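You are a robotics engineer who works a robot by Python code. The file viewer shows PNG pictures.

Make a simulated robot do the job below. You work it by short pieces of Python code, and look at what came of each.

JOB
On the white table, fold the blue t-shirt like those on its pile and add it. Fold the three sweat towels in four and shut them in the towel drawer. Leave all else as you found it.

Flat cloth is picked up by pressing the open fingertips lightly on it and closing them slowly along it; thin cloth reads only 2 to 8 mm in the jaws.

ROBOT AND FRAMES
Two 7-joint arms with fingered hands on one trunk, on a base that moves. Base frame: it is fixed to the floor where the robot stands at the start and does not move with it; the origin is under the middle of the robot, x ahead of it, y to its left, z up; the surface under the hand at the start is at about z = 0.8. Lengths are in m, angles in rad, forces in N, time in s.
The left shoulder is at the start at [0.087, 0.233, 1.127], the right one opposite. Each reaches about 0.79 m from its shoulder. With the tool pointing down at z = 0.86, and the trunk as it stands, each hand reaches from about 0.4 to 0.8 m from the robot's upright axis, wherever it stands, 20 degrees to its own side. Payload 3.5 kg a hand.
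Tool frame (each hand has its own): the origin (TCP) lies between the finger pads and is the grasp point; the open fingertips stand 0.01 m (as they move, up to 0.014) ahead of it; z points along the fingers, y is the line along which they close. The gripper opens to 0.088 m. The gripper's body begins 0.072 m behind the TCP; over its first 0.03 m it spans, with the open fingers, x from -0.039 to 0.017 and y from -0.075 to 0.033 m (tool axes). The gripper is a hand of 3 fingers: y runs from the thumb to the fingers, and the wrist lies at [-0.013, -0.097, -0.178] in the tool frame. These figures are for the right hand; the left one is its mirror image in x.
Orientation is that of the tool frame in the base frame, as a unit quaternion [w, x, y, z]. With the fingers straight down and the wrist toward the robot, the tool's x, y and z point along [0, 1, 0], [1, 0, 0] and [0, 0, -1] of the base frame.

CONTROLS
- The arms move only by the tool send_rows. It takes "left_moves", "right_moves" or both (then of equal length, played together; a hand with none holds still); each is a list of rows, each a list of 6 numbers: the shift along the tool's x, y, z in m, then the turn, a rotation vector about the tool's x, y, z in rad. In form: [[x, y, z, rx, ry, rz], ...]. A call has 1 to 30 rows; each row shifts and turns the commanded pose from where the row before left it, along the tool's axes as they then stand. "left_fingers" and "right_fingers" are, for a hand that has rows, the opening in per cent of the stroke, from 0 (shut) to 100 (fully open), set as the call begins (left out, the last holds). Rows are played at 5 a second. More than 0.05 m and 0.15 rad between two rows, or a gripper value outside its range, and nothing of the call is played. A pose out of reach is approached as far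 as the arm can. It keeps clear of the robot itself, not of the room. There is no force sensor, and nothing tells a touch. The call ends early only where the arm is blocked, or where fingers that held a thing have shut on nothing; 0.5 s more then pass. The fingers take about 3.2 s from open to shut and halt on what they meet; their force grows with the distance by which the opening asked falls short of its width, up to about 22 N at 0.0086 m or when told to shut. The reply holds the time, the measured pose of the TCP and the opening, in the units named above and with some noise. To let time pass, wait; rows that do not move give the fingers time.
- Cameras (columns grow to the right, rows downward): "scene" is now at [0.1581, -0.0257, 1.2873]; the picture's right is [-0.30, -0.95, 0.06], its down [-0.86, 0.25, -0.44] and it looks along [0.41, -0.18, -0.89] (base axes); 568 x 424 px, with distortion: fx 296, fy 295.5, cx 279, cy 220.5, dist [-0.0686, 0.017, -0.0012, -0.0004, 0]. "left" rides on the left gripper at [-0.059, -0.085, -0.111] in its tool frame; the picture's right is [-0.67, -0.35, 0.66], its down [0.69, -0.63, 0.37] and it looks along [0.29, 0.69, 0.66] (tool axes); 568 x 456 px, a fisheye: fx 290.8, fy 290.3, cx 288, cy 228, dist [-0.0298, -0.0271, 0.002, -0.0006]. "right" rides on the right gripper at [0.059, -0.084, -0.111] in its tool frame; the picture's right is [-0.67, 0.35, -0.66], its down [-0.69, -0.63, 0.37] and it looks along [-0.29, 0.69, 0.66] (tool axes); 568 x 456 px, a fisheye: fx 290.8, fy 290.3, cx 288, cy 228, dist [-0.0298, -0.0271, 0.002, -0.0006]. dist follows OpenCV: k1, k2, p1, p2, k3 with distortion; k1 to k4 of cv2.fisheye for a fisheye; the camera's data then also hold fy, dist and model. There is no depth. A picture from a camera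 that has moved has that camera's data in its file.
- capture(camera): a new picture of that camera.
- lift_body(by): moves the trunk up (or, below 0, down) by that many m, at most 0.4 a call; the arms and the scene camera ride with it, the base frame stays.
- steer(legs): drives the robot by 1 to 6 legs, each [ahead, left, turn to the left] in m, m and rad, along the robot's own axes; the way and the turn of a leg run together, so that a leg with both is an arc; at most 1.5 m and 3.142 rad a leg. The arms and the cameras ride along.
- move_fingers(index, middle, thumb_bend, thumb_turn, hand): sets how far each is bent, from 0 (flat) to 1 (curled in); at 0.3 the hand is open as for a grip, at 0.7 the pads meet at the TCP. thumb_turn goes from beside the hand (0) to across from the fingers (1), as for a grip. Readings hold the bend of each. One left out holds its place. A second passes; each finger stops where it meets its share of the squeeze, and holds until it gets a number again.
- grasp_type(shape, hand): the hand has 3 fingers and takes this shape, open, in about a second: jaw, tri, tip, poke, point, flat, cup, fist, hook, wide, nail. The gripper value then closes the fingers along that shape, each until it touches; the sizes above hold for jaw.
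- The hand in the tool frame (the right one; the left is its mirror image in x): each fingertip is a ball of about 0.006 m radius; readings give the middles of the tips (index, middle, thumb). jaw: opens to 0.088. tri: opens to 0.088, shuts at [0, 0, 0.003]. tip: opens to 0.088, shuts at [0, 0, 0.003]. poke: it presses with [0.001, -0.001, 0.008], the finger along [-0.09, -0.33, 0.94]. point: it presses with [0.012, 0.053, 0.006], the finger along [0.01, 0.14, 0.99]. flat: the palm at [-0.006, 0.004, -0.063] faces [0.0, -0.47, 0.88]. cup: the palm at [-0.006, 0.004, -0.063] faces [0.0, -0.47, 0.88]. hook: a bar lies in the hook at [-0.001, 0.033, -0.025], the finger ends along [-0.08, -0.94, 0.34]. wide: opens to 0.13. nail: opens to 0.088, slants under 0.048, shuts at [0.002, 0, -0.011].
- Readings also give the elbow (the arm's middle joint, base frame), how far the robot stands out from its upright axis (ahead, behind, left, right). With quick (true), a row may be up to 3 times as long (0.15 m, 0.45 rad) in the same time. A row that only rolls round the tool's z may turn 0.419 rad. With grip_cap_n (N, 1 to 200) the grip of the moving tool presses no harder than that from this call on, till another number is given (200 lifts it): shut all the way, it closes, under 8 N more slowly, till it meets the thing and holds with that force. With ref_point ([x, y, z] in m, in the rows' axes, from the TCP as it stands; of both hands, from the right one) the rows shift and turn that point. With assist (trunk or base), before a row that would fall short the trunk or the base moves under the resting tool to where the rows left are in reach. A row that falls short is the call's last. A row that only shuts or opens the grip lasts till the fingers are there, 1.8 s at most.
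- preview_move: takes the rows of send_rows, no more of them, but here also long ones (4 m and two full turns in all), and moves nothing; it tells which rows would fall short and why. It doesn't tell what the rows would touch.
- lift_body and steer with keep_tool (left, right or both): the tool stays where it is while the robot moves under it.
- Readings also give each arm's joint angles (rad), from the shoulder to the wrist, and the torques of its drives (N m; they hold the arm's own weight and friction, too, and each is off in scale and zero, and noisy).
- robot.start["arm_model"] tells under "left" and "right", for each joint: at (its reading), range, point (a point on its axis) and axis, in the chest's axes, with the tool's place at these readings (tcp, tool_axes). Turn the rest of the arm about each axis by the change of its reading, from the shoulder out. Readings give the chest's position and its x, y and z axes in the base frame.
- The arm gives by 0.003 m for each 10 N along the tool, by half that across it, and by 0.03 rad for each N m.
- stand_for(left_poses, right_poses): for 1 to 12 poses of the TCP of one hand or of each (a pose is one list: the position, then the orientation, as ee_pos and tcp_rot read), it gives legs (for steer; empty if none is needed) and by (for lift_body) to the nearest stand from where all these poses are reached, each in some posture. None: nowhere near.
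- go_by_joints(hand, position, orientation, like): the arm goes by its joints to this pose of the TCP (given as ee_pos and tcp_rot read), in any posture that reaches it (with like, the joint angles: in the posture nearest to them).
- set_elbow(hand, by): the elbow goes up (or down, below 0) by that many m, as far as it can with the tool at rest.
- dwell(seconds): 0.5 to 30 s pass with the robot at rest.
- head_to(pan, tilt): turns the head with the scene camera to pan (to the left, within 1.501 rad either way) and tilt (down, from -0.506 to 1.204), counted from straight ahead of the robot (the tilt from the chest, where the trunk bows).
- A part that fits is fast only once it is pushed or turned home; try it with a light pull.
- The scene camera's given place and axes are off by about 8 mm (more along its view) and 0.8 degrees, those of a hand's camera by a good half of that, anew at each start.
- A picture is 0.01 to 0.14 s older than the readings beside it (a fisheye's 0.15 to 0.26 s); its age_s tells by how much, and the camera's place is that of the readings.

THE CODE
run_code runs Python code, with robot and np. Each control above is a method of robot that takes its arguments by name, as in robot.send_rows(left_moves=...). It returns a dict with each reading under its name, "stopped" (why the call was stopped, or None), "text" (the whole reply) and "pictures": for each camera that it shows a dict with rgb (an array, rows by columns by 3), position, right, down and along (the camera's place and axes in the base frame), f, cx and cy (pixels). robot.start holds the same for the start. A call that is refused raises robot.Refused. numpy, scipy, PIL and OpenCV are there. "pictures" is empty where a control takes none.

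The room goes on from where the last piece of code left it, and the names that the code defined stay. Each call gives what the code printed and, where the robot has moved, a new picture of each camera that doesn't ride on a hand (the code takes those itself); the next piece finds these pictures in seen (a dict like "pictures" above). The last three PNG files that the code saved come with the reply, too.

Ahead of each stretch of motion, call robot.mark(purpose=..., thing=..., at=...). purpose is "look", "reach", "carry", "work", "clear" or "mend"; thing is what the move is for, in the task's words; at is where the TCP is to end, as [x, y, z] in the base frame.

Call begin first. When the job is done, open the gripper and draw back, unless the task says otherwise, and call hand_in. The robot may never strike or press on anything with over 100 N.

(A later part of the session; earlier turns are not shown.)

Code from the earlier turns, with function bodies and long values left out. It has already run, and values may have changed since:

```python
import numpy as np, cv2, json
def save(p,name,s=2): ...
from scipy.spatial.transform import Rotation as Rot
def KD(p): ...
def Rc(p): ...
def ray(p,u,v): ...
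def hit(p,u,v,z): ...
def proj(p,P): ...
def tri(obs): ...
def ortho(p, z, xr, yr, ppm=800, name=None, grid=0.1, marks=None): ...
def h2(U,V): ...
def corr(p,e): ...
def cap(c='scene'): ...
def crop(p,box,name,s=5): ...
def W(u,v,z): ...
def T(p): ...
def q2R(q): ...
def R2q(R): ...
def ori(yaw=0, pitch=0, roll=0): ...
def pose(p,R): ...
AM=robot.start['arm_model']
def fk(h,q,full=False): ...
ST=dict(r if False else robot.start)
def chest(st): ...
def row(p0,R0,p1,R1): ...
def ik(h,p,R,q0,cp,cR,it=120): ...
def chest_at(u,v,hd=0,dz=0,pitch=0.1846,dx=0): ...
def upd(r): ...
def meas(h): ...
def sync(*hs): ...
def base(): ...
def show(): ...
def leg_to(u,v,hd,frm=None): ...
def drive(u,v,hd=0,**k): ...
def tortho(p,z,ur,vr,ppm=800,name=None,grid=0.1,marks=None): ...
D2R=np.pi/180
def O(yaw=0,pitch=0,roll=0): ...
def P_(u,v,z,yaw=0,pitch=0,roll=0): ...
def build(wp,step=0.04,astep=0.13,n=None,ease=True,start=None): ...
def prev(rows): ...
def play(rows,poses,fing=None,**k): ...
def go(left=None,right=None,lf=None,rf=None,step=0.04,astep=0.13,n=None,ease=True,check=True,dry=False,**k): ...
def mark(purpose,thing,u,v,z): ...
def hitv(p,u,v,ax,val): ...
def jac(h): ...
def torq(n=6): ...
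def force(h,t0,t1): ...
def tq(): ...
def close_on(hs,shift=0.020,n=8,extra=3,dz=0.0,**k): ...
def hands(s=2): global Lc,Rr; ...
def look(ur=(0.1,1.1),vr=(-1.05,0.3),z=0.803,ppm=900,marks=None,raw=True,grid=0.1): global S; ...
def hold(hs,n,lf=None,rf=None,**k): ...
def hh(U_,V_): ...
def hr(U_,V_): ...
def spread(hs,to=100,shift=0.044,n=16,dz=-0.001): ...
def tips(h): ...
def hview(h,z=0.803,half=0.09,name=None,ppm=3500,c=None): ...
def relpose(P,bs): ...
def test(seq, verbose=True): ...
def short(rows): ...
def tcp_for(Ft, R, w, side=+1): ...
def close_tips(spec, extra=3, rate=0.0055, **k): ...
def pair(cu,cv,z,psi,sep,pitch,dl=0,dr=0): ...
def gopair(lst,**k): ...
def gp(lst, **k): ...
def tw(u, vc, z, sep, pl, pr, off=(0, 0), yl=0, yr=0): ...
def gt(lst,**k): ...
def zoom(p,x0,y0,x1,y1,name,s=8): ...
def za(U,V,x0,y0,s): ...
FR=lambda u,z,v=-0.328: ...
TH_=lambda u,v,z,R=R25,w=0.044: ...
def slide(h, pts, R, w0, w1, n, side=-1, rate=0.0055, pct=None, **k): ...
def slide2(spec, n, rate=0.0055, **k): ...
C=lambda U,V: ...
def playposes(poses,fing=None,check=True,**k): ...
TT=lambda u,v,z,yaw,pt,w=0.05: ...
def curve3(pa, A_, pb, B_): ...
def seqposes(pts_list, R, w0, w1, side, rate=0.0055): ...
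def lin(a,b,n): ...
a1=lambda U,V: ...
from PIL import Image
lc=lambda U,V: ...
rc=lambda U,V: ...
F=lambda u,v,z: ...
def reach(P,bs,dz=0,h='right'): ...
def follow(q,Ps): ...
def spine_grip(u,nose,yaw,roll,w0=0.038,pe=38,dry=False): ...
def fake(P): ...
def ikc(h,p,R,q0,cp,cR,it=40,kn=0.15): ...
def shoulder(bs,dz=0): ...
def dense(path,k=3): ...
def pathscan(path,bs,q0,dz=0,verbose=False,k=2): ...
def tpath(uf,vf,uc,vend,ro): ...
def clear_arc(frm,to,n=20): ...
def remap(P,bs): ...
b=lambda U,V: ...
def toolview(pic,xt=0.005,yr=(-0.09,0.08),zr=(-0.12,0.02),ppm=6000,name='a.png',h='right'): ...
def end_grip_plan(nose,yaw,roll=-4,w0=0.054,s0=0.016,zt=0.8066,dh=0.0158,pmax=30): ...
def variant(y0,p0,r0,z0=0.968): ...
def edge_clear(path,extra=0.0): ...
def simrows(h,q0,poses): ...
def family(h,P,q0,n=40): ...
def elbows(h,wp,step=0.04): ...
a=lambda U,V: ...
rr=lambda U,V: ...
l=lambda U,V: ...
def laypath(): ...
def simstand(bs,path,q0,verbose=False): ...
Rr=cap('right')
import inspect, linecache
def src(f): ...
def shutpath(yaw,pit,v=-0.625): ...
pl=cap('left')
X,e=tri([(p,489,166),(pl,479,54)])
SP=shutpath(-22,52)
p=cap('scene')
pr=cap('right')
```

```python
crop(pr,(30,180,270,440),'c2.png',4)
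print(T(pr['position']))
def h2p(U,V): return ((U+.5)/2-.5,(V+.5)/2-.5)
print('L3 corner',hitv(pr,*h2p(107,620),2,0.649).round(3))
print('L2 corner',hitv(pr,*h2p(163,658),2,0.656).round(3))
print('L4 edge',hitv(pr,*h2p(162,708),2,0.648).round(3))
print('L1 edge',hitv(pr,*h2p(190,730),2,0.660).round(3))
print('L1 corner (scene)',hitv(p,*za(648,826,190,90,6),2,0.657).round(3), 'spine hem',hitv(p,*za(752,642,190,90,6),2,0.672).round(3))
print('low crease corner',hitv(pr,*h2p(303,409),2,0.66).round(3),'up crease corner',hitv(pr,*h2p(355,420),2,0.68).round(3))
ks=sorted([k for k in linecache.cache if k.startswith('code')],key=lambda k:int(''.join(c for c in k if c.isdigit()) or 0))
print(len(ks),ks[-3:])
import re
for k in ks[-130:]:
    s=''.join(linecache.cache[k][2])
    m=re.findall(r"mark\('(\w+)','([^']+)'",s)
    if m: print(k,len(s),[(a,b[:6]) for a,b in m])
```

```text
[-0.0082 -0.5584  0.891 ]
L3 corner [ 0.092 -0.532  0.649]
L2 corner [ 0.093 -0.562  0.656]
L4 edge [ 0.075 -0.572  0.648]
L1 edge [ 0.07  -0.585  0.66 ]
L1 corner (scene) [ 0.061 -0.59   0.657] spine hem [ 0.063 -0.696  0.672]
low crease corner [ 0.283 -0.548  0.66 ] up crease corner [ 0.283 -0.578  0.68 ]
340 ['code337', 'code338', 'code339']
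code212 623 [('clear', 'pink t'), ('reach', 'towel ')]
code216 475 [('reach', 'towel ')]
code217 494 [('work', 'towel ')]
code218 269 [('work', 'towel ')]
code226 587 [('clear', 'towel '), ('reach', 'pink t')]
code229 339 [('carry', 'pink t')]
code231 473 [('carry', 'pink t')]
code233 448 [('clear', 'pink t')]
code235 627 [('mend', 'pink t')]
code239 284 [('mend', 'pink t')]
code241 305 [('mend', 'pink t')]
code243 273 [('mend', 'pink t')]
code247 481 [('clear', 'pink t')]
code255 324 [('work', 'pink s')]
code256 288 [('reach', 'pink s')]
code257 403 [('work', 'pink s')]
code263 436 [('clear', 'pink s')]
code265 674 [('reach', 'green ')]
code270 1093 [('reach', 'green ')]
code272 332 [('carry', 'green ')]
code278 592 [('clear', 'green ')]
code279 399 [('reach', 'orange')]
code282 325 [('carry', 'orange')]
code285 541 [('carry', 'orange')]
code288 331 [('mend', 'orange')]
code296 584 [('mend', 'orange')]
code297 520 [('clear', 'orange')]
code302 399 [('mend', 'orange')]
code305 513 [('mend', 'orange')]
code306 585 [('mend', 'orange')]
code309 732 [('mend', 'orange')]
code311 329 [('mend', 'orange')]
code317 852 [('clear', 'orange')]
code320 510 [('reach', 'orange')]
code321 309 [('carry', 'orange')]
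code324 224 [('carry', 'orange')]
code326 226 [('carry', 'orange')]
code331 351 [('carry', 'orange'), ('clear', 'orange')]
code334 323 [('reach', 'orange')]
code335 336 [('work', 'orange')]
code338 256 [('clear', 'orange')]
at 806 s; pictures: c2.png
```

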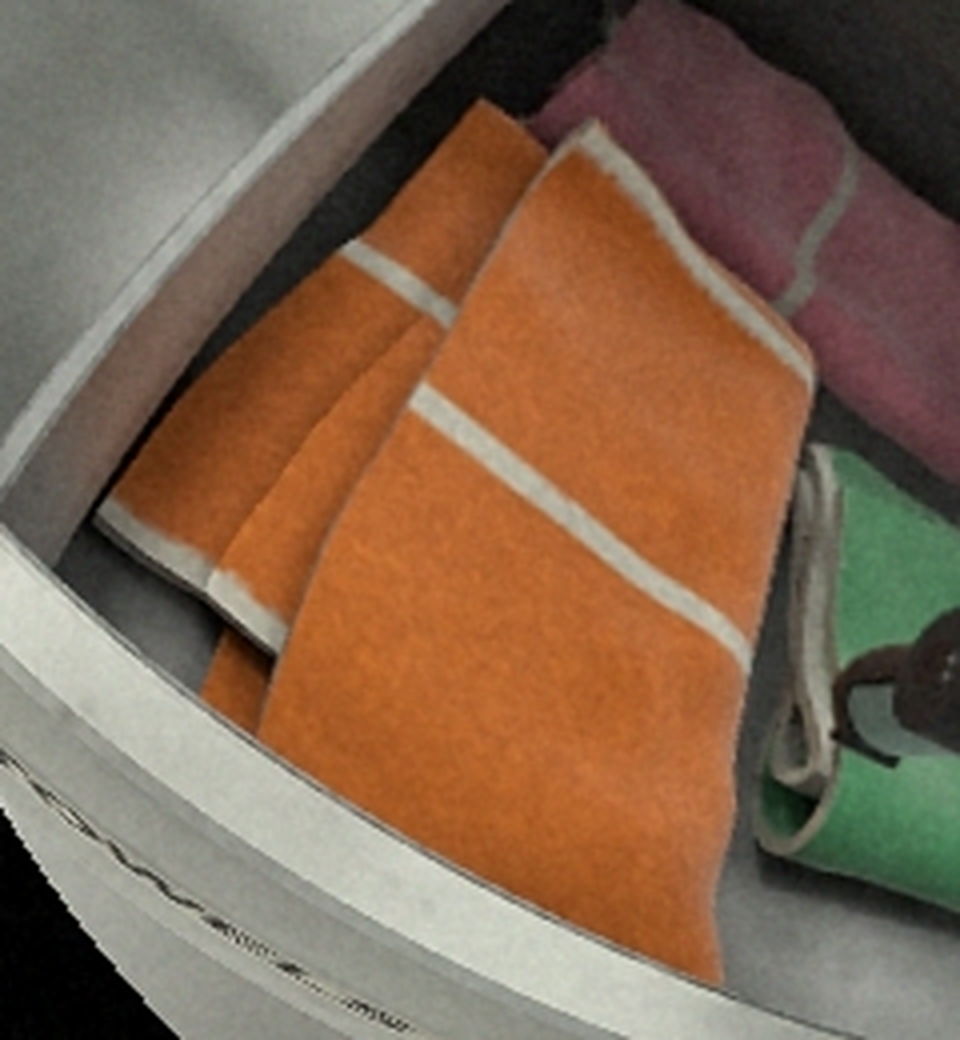

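```python
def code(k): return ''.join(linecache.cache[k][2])
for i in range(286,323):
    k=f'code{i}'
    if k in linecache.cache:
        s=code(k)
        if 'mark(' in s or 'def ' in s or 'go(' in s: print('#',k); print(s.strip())
```

```text
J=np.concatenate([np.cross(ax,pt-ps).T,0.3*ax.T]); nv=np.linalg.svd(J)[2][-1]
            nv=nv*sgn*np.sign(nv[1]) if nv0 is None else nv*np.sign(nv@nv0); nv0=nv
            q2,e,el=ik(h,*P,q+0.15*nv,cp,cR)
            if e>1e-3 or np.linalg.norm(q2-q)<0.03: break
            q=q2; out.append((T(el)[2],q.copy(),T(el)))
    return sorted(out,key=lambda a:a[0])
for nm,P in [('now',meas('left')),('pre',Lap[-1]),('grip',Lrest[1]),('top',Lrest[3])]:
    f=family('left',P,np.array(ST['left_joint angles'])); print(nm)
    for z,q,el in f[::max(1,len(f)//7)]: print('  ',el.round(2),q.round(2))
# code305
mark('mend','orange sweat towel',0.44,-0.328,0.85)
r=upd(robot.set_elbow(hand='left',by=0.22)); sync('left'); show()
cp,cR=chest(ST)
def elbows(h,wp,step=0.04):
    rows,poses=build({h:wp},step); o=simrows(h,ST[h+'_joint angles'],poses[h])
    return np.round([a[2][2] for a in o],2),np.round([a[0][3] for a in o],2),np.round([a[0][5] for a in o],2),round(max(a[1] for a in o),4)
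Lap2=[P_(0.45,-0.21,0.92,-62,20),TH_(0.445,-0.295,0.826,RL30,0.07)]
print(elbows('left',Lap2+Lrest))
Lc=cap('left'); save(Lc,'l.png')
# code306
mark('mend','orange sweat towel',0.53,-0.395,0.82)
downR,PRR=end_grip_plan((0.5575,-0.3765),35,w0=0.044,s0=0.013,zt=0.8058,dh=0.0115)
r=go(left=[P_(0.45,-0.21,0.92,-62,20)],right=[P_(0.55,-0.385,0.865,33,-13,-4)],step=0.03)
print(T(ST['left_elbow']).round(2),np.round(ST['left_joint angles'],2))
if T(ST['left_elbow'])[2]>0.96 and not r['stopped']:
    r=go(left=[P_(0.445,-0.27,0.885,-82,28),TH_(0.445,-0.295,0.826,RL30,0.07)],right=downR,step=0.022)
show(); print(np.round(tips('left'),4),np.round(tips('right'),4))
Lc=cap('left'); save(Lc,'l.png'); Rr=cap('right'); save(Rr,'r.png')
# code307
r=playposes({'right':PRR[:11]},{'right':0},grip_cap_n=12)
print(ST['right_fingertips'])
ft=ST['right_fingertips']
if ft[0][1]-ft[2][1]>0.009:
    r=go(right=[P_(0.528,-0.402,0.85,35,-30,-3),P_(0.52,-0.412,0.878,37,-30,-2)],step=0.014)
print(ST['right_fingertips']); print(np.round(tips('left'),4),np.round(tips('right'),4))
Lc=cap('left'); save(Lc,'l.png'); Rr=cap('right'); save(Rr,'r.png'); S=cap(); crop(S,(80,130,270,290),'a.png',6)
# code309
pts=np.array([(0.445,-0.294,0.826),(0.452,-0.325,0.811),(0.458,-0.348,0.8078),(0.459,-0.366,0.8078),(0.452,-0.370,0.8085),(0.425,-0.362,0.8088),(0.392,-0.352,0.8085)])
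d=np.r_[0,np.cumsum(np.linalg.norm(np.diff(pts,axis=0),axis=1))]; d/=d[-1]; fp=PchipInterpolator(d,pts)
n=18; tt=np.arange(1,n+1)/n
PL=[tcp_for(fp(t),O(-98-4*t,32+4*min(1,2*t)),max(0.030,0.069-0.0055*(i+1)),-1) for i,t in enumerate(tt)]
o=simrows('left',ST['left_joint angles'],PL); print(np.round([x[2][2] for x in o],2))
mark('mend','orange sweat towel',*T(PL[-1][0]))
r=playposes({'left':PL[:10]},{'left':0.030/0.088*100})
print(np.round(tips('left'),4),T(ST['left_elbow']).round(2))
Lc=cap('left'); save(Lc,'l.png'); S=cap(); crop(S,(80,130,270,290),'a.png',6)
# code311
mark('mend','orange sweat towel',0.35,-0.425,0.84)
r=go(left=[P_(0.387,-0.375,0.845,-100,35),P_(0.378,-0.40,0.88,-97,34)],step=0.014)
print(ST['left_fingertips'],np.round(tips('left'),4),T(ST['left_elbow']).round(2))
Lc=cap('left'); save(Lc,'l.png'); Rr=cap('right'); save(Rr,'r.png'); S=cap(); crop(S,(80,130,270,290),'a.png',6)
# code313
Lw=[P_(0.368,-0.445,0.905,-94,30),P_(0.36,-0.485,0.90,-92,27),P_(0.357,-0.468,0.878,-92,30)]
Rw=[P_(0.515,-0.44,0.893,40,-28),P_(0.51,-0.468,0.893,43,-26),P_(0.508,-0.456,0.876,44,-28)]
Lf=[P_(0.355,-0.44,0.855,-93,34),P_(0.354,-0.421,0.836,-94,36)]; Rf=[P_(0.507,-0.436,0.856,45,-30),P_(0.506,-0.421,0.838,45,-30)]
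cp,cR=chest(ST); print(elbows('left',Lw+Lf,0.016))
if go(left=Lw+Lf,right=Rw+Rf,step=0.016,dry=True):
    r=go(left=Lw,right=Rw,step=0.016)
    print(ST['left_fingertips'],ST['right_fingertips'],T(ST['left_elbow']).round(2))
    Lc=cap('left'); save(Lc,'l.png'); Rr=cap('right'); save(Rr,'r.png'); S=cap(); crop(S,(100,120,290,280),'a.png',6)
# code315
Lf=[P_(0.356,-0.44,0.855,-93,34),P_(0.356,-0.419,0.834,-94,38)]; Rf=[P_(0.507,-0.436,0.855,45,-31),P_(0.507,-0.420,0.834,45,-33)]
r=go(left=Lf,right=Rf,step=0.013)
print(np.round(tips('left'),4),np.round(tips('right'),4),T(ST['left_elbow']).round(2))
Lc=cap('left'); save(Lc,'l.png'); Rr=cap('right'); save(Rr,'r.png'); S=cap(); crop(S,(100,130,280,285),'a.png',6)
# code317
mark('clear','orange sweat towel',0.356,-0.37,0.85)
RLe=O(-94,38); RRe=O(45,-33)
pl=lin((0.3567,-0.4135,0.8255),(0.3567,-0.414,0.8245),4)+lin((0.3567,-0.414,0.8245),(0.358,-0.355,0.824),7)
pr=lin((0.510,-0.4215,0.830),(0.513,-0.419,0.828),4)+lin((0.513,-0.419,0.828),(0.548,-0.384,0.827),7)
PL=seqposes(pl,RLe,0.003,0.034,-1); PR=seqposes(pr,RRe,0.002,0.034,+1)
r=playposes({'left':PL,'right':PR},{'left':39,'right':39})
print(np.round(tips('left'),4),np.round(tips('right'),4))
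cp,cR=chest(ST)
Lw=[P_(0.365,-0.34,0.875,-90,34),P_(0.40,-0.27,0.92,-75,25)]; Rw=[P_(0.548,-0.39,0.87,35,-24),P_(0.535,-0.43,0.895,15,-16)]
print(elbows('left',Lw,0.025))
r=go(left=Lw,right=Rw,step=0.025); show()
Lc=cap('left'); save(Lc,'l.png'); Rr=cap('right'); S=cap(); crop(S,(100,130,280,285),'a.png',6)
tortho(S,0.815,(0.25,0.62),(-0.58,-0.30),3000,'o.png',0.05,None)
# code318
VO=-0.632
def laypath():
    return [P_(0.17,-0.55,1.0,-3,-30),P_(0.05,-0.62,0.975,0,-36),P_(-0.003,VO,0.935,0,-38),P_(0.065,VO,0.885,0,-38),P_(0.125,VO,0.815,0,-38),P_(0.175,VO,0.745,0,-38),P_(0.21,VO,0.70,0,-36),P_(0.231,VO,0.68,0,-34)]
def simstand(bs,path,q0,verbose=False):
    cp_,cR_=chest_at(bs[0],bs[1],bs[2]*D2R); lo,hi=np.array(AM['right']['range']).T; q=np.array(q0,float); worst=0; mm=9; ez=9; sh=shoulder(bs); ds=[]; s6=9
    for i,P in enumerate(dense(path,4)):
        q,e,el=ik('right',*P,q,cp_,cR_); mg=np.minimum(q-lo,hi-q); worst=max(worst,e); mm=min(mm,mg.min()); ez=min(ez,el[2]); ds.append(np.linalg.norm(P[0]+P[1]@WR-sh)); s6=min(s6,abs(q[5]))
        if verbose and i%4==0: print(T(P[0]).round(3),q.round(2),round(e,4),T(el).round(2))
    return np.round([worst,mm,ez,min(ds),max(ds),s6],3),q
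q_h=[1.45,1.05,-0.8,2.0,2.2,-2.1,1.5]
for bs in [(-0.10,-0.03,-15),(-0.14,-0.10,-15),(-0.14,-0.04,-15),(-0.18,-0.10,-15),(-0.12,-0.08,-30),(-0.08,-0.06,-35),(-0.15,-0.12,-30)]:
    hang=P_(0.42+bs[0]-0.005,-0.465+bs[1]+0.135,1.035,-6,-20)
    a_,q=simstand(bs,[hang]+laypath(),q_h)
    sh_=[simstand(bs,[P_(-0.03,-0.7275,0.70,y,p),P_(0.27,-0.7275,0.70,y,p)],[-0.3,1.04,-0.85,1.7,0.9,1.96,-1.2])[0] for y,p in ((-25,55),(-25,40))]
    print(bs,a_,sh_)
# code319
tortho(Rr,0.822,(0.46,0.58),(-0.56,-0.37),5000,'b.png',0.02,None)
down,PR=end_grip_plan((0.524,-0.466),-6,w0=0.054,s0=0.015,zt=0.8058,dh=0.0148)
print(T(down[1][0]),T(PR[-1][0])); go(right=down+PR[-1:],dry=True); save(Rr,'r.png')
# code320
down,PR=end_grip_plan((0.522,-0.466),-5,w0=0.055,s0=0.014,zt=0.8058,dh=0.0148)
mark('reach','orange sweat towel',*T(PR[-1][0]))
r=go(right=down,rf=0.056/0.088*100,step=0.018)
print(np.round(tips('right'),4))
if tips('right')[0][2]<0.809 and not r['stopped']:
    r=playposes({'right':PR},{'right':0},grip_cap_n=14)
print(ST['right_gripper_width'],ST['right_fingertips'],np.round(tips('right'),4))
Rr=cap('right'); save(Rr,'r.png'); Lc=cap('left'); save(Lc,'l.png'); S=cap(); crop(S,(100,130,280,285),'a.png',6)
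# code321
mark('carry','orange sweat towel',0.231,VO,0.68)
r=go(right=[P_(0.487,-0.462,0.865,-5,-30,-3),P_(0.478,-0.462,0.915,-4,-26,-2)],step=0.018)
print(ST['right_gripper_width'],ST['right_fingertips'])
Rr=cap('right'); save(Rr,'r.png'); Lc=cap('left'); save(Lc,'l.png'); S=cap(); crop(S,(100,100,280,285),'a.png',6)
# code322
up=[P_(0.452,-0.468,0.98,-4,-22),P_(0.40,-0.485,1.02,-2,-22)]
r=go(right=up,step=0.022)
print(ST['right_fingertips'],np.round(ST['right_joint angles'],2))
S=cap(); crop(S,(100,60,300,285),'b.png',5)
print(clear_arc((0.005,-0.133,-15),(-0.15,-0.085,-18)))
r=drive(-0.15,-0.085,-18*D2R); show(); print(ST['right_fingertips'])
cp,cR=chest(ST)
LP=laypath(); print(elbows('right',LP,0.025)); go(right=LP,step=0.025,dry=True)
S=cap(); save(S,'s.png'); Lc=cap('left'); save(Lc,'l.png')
at 806 s; pictures: none, as the robot has not moved
```

```python
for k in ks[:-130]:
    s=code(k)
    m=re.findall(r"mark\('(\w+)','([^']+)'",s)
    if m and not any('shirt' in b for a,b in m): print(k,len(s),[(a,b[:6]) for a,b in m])
import glob,os
fs=sorted(glob.glob('*.png'),key=os.path.getmtime); print(len(fs),fs[-60:])
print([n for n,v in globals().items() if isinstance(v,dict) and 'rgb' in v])
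```

```text
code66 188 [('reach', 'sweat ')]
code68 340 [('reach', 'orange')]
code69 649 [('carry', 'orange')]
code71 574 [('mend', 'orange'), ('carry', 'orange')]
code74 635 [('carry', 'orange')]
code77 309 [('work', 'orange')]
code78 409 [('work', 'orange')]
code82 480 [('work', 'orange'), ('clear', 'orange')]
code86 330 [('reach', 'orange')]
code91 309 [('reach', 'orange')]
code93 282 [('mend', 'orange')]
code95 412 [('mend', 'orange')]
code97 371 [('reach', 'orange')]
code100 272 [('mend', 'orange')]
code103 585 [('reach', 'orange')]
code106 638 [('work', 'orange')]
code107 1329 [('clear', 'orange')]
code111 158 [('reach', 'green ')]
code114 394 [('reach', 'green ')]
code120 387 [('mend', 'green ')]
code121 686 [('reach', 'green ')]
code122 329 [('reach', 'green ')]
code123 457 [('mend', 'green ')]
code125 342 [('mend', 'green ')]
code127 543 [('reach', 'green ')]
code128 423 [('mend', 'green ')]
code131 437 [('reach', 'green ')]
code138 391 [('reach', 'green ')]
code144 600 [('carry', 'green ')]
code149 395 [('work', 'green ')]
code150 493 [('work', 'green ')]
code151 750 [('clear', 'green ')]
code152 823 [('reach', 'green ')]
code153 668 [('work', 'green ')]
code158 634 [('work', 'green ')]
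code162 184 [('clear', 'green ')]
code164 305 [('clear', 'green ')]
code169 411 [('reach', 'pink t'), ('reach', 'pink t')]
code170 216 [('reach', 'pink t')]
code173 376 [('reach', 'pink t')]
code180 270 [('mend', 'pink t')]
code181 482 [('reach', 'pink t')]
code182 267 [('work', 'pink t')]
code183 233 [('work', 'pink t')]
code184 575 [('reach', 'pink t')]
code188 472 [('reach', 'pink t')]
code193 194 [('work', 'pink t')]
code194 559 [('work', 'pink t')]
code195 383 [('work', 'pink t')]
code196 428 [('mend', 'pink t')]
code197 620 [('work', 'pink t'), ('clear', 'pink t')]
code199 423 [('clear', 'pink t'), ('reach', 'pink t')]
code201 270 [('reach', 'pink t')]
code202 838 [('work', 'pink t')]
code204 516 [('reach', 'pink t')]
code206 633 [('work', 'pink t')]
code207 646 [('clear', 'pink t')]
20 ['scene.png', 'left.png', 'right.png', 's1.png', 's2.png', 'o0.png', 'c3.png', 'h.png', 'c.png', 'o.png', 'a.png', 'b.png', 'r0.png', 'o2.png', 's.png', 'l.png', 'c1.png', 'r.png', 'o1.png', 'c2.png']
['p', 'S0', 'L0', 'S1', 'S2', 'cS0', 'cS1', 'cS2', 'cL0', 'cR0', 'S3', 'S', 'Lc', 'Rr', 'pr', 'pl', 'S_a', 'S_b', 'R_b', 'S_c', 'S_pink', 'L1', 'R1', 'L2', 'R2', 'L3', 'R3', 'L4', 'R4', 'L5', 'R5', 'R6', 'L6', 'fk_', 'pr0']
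at 806 s; pictures: none, as the robot has not moved
```

View /o.png

```text
The path /o.png does not exist. Please provide a valid path.
```

```python
print(os.getcwd())
Image.open('o.png').save('old_o.png'); Image.open('a.png').save('old_a.png'); save(Rr,'old_r.png')
```

```text
/workdir/runs/start0
at 806 s; pictures: old_o.png, old_a.png, old_r.png
```

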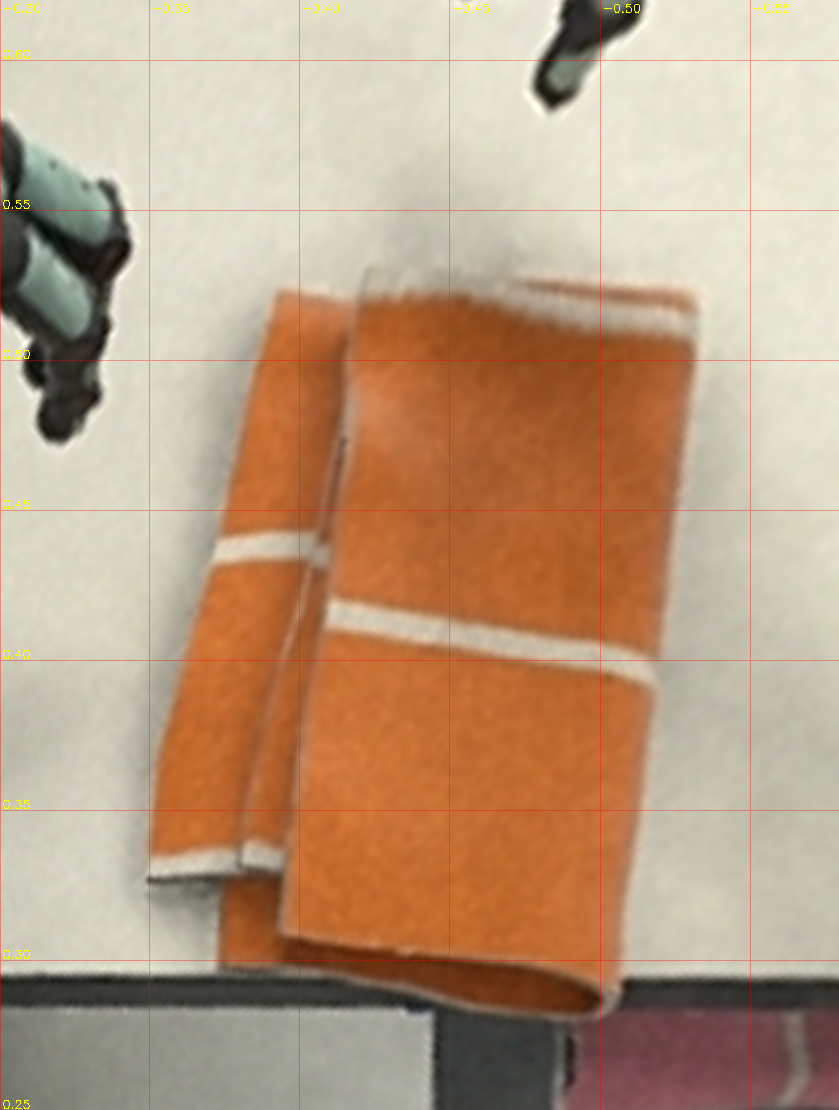

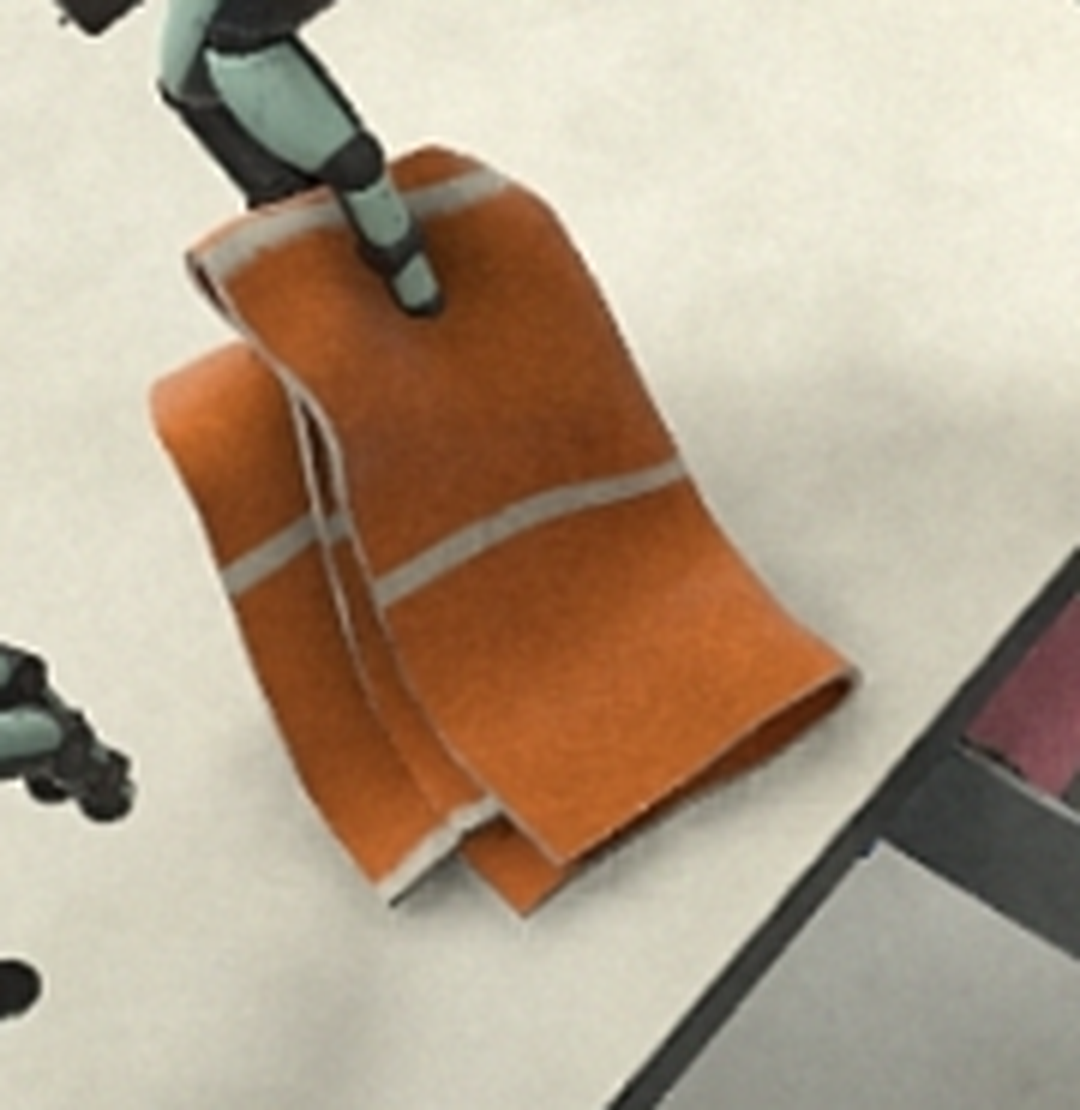

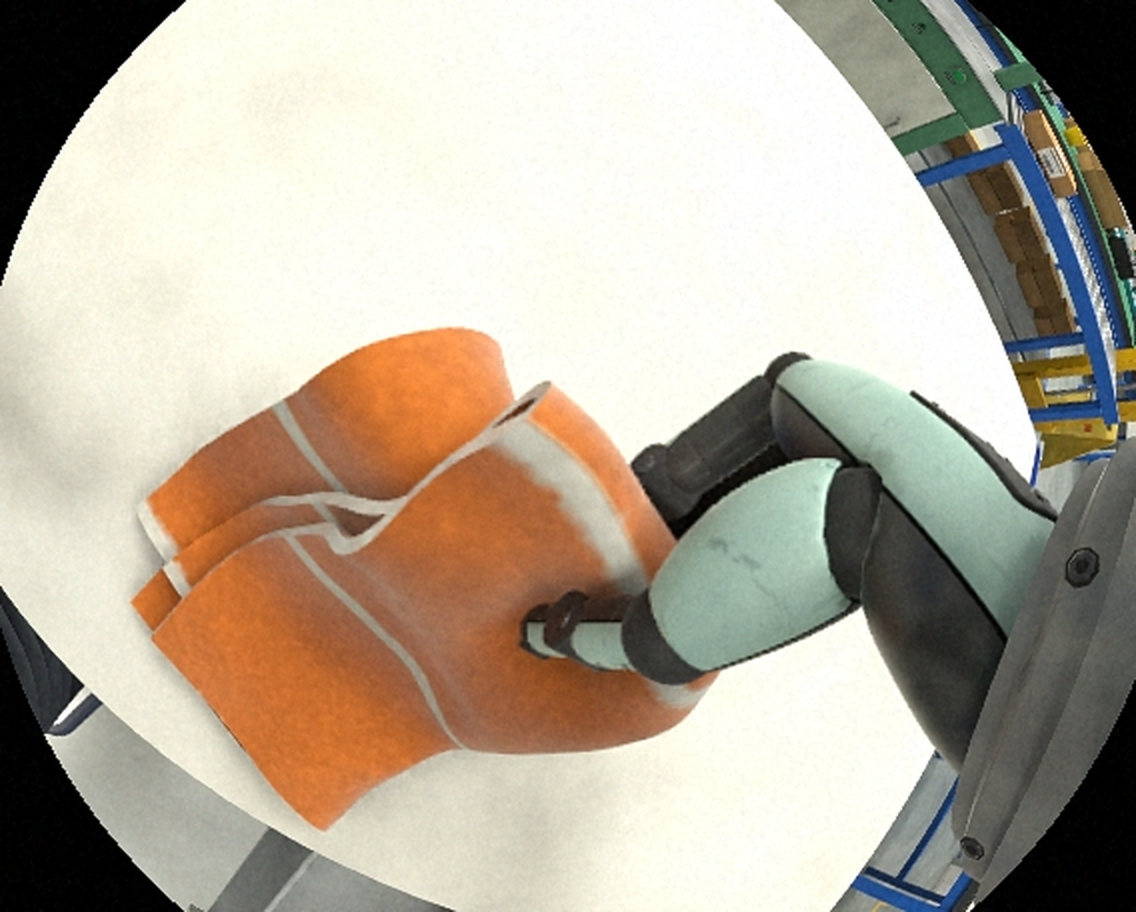

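```python
print(ST['left_fingertips'],ST['left_gripper_width']); print(ST['right_fingertips'],ST['right_gripper_width'])
print([k for k in ST.keys()])
cp,cR=chest(ST)
print(np.round(AM['right']['range'],2).tolist())
for yaw in(90,75,60):
    wp=[P_(0.12,-0.62,0.81,yaw*0.4,8),P_(0.15,-0.61,0.76,yaw*0.85,-3),P_(0.15,-0.612,0.669,yaw,-7),P_(0.15,-0.595,0.73,yaw,5),P_(0.15,-0.58,0.69,yaw,22)]
    rows,poses=build({'right':wp},0.03); o=simrows('right',ST['right_joint angles'],poses['right'])
    print(yaw,'err',np.round([a[1] for a in o],3)); print('  q',o[-1][0].round(2),o[len(o)*2//3][0].round(2),'elb',o[len(o)*2//3][2].round(2))
    go(right=wp,step=0.03,dry=True)
```

```text
[[-0.005, 0.0233, 0.0036], [0.011, 0.0233, 0.0031], [0.0, -0.0241, 0.0032]] 0.0334
[[0.0055, 0.0414, 0.003], [-0.0088, 0.0414, 0.0027], [0.0005, -0.0421, 0.0033]] 0.0716
['stopped', 'text', 'time', 'left_ee_pos', 'left_tcp_rot', 'left_gripper_width', 'left_shape', 'left_bend', 'left_fingertips', 'left_joint angles', 'left_joint torques', 'left_elbow', 'right_ee_pos', 'right_tcp_rot', 'right_gripper_width', 'right_shape', 'right_bend', 'right_fingertips', 'right_joint angles', 'right_joint torques', 'right_elbow', 'trunk travel left (down, up)', 'robot x, y, heading', 'stands out', 'chest position', 'chest axes', 'head pan, tilt', 'pictures', 'arm_model', 'taken', "left joints allow a turn about the tool's z of", "right joints allow a turn about the tool's z of", 'stopped in row 8 (left hand)']
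[[-1.15, 2.97], [-0.4, 2.57], [-2.57, 2.57], [0.03, 2.51], [-2.86, 2.86], [-2.86, 2.86], [-3.0, 3.0]]
90 err [0. 0. 0. 0. 0. 0. 0. 0. 0. 0. 0. 0. 0. 0. 0. 0. 0. 0. 0. 0. 0. 0.]
  q [ 0.85  0.76 -0.55  0.37  2.75 -2.34 -1.48] [ 0.58  1.01 -0.49  1.17  2.22 -1.75 -1.28] elb [-0.11 -0.6   0.97]
22 every row is in reach
75 err [0. 0. 0. 0. 0. 0. 0. 0. 0. 0. 0. 0. 0. 0. 0. 0. 0. 0. 0. 0.]
  q [ 0.61  0.87 -0.42  0.76  2.68 -1.97 -1.41] [ 0.54  0.99 -0.49  1.16  2.12 -1.56 -1.24] elb [-0.11 -0.59  0.96]
20 every row is in reach
60 err [0. 0. 0. 0. 0. 0. 0. 0. 0. 0. 0. 0. 0. 0. 0. 0. 0. 0.]
  q [ 0.41  0.91 -0.31  1.02  2.58 -1.62 -1.37] [ 0.47  1.02 -0.47  1.22  2.09 -1.39 -1.11] elb [-0.13 -0.59  0.96]
18 every row is in reach
at 806 s; pictures: scene
```

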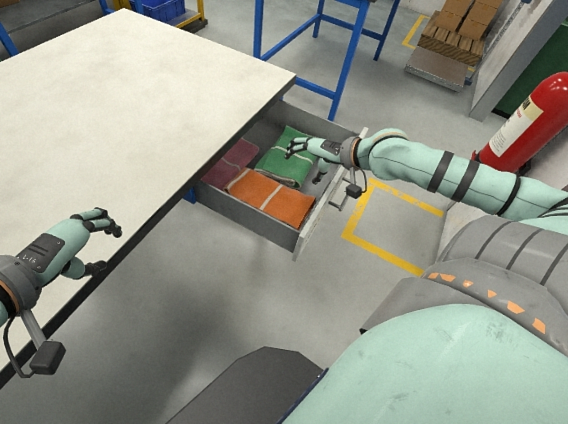

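```python
mark('mend','orange sweat towel',0.155,-0.608,0.669)
r=upd(robot.move_fingers(index=0.3,middle=0.3,thumb_bend=0.7,hand='right'))
print(ST['right_fingertips'],ST['right_bend'])
RG=O(88,-10)
ft=np.array(ST['right_fingertips']); 
def TG(u,v,z,R=RG): return (W(u,v,z)-R@ft[2],R)
G=TG(0.155,-0.615,0.667)
print([T(G[0]+G[1]@f).round(4) for f in ft])
wp=[P_(0.125,-0.625,0.805,35,6),P_(0.15,-0.615,0.755,76,-6),TG(0.155,-0.616,0.688)]
cp,cR=chest(ST); print(elbows('right',wp,0.03))
r=go(right=wp,step=0.03)
show(); print(np.round(tips('right'),4))
pr=cap('right'); save(pr,'r.png')
tortho(pr,0.656,(0.03,0.32),(-0.73,-0.50),3400,'o1.png',0.02)
```

```text
[[0.005, 0.0483, 0.0031], [-0.0089, 0.0494, 0.0036], [0.0049, -0.01, 0.0032]] [0.31, 0.3, 0.7, 0.99]
[array([ 0.1569, -0.5576,  0.657 ]), array([ 0.1708, -0.5571,  0.6563]), array([ 0.155, -0.615,  0.667])]
(array([1.03, 1.07, 1.06, 1.05, 1.04, 1.04, 1.03, 1.03, 1.02, 1.02, 1.01, 1.  , 1.  , 0.98, 0.97, 0.96]), array([2.02, 1.97, 1.91, 1.84, 1.78, 1.71, 1.64, 1.59, 1.54, 1.49, 1.44, 1.39, 1.33, 1.28, 1.21, 1.18]), array([-0.39, -0.29, -0.46, -0.64, -0.79, -0.94, -1.09, -1.21, -1.32, -1.43, -1.53, -1.62, -1.69, -1.72, -1.72, -1.72]), 0.0003)
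t 810.9 base [-0.146 -0.085] -0.318 chest [-0.124 -0.095  1.117] pitch 0.181
  left [ 0.2365 -0.2446  0.9193] cmd [ 0.2347 -0.2439  0.92  ] w 0.0334 z [ 0.09 -0.42 -0.91] y [ 0.18 -0.89  0.42] elb [0.28 0.09 1.27] q [ 2.18  0.76 -2.26  2.28  2.52  0.79 -0.93]
  right [ 0.1625 -0.6063  0.6886] cmd [ 0.1603 -0.6058  0.6894] w 0.0409 z [-0.01 -0.17 -0.99] y [ 0.03  0.98 -0.17] elb [-0.09 -0.59  0.96] q [ 0.61  0.97 -0.52  1.19  2.09 -1.73 -1.29]
[[ 0.1584 -0.5586  0.6783]
 [ 0.173  -0.5586  0.6765]
 [ 0.1583 -0.6123  0.6876]]
at 811 s; pictures: scene, r.png, o1.png
```

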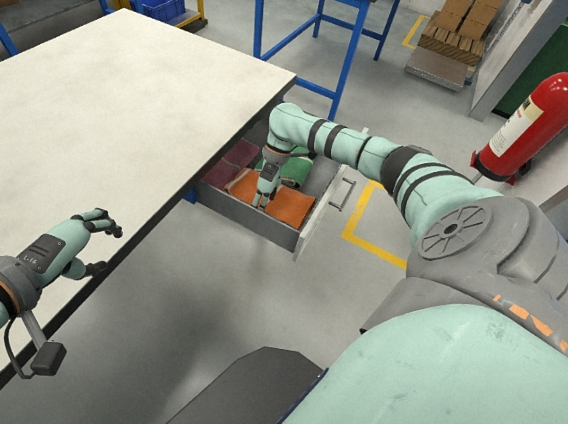

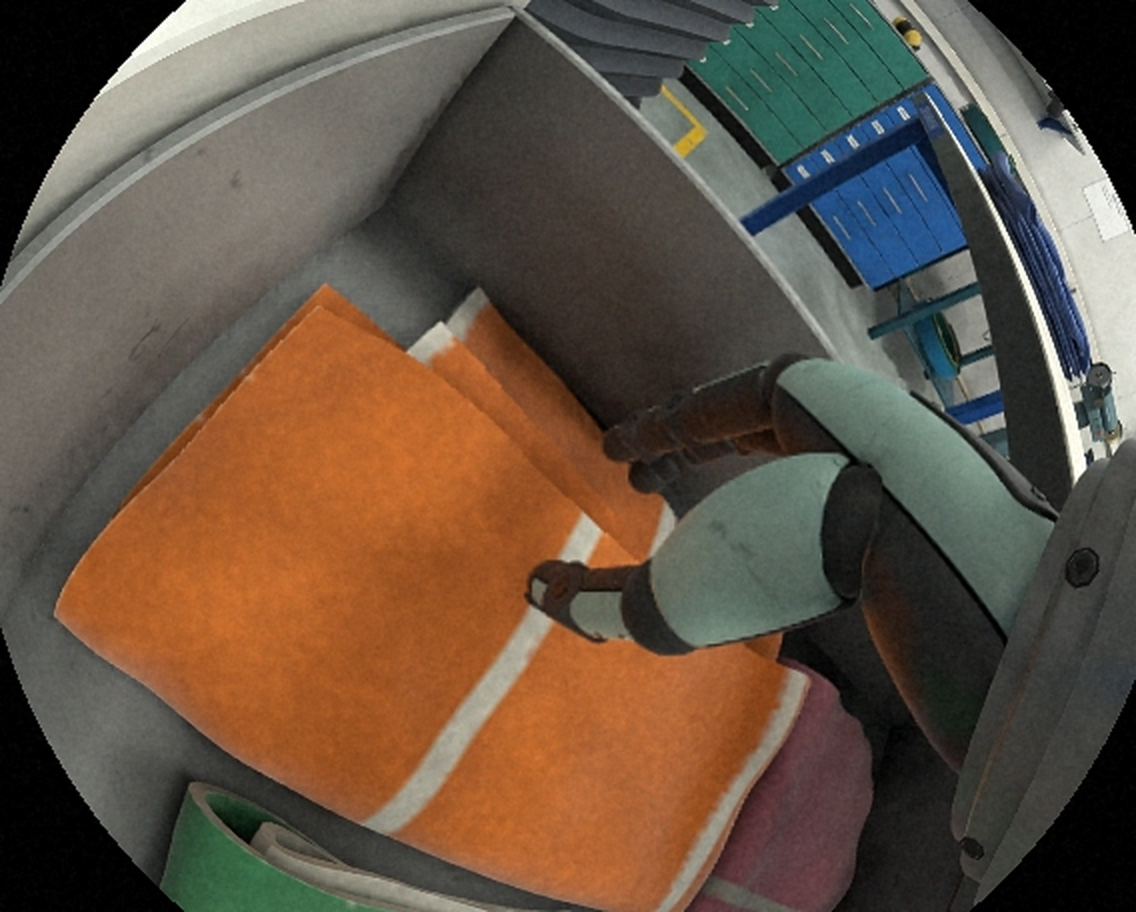

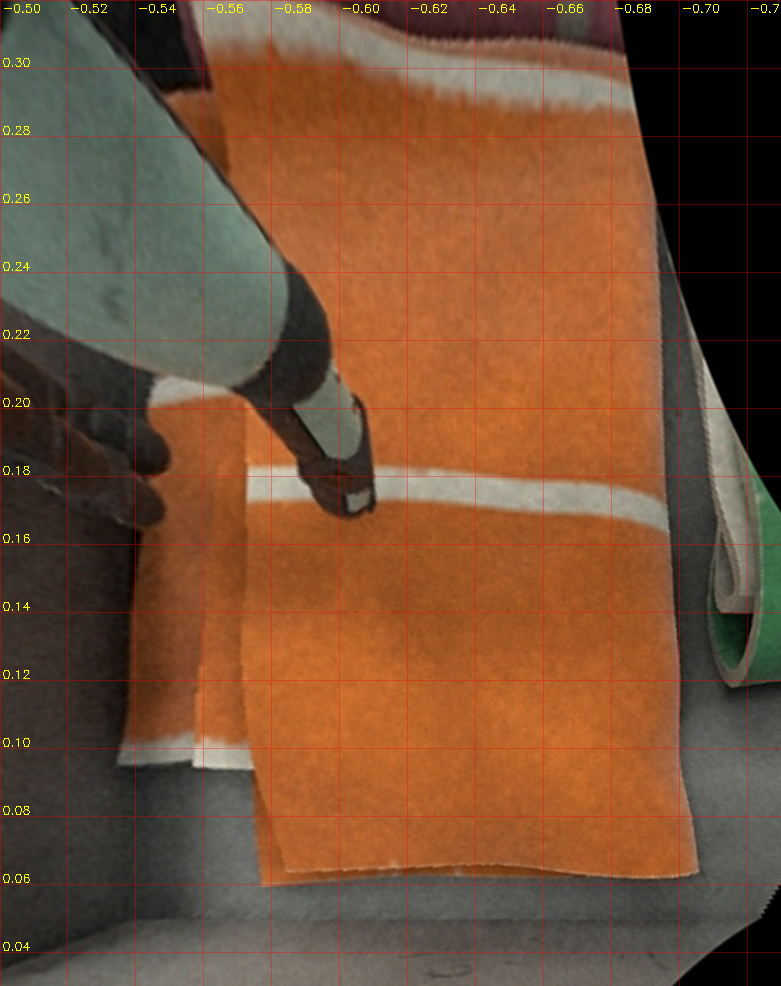

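```python
c0=np.array([-0.0082,-0.5584,0.891]); c1=T(pr['position']); print(c1)
def tri2(a,b):
    A=np.zeros((3,3)); bb=np.zeros(3); rs=[(c0,np.array(a)-c0),(c1,np.array(b)-c1)]
    for o,d in rs:
        d=d/np.linalg.norm(d); M=np.eye(3)-np.outer(d,d); A+=M; bb+=M@o
    X=np.linalg.solve(A,bb); return X.round(4),[round(float(np.linalg.norm(np.cross(X-o,d/np.linalg.norm(d)))),4) for o,d in rs]
print('L3 corner',tri2((0.092,-0.532,0.649),hitv(pr,*h2p(479,287),2,0.656)))
print('L2 corner',tri2((0.093,-0.562,0.656),hitv(pr,*h2p(442,322),2,0.656)))
print('L1 stripe end',tri2((0.174,-0.581,0.66),hitv(pr,*h2p(594,522),2,0.656)))
print('L1 stripe spine',tri2((0.165,-0.692,0.66),hitv(pr,*h2p(375,829),2,0.656)))
print('wall rim',[hitv(pr,*h2p(*x),2,0.742).round(3) for x in((560,52),(700,195),(800,315))])
print('wall foot',[hitv(pr,*h2p(*x),2,0.645).round(3) for x in((388,205),)])
crop(pr,(180,120,380,300),'c2.png',5)
```

```text
[ 0.1001 -0.6703  0.8107]
L3 corner (array([ 0.0936, -0.531 ,  0.6499]), [0.0021, 0.0021])
L2 corner (array([ 0.0936, -0.5609,  0.6594]), [0.0022, 0.0022])
L1 stripe end (array([ 0.1713, -0.58  ,  0.666 ]), [0.0017, 0.0017])
L1 stripe spine (array([ 0.1694, -0.6961,  0.6534]), [0.0006, 0.0006])
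wall rim [array([ 0.064, -0.532,  0.742]), array([ 0.117, -0.534,  0.742]), array([ 0.161, -0.532,  0.742])]
wall foot [array([ 0.047, -0.527,  0.645])]
at 811 s; pictures: c2.png
```

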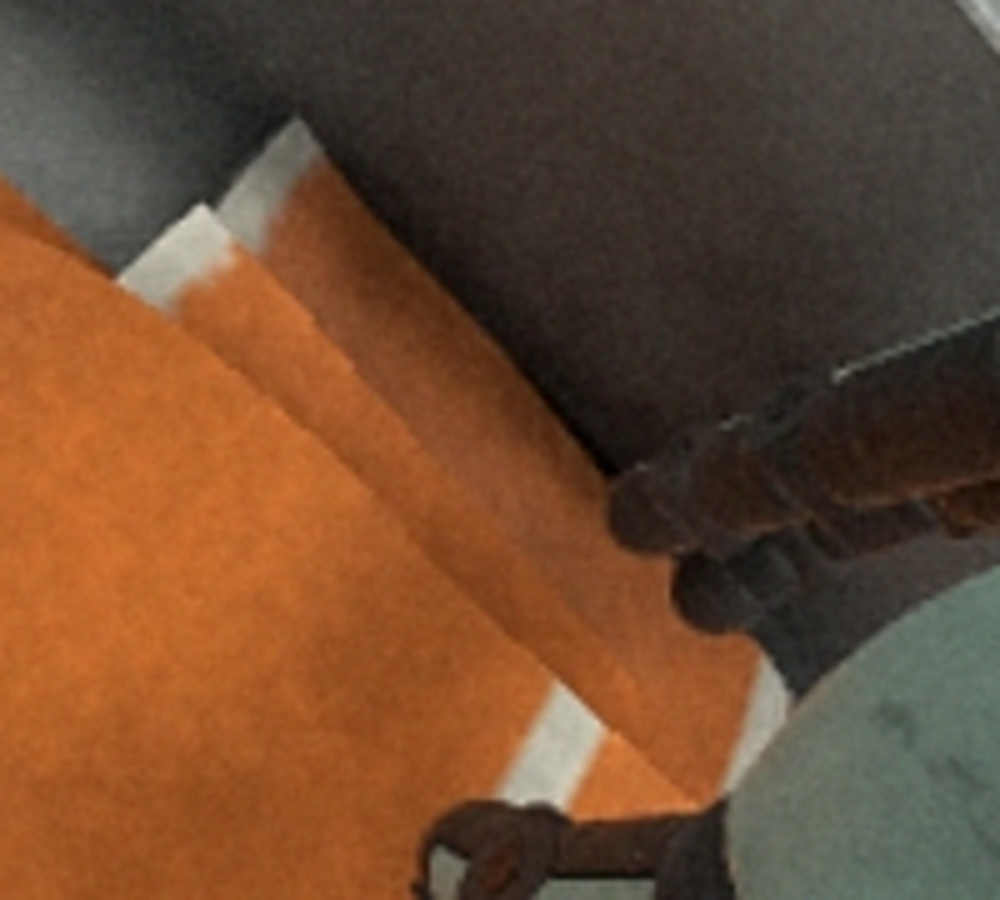

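```python
ft=np.array(ST['right_fingertips'])
Rv=lambda a: Rot.from_rotvec(W(0,1,0)*a*D2R).as_matrix()
RG2=Rv(-5)@RG
G=TG(0.156,-0.6105,0.6668,RG2)
print([T(G[0]+G[1]@f).round(4) for f in ft])
t0=tq()
r=go(right=[G],n=3,ease=False)
print(np.round(tips('right'),4),force('right',t0,tq()))
pr1=cap('right'); crop(pr1,(150,110,410,340),'c1.png',4)
if not r['stopped']:
    r=upd(robot.move_fingers(index=0.5,middle=0.5,hand='right'))
    print(np.round(tips('right'),4),ST['right_bend'],force('right',t0,tq()))
    pr=cap('right'); crop(pr,(150,110,410,340),'c2.png',4)
p=cap('scene'); crop(p,(210,130,330,250),'c3.png',8)
```

```text
[array([ 0.157 , -0.5568,  0.6575]), array([ 0.1717, -0.5568,  0.6571]), array([ 0.156 , -0.6105,  0.6668])]
[[ 0.1593 -0.5564  0.6565]
 [ 0.1736 -0.5575  0.6567]
 [ 0.1579 -0.6112  0.6666]] [-0.9185 -0.2242  3.4952]
[[ 0.1589 -0.5706  0.6566]
 [ 0.1726 -0.5779  0.6609]
 [ 0.1574 -0.6124  0.6655]] [0.42, 0.49, 0.71, 0.99] [-0.1526 -0.2534  2.6817]
at 813 s; pictures: scene, c1.png, c2.png, c3.png
```

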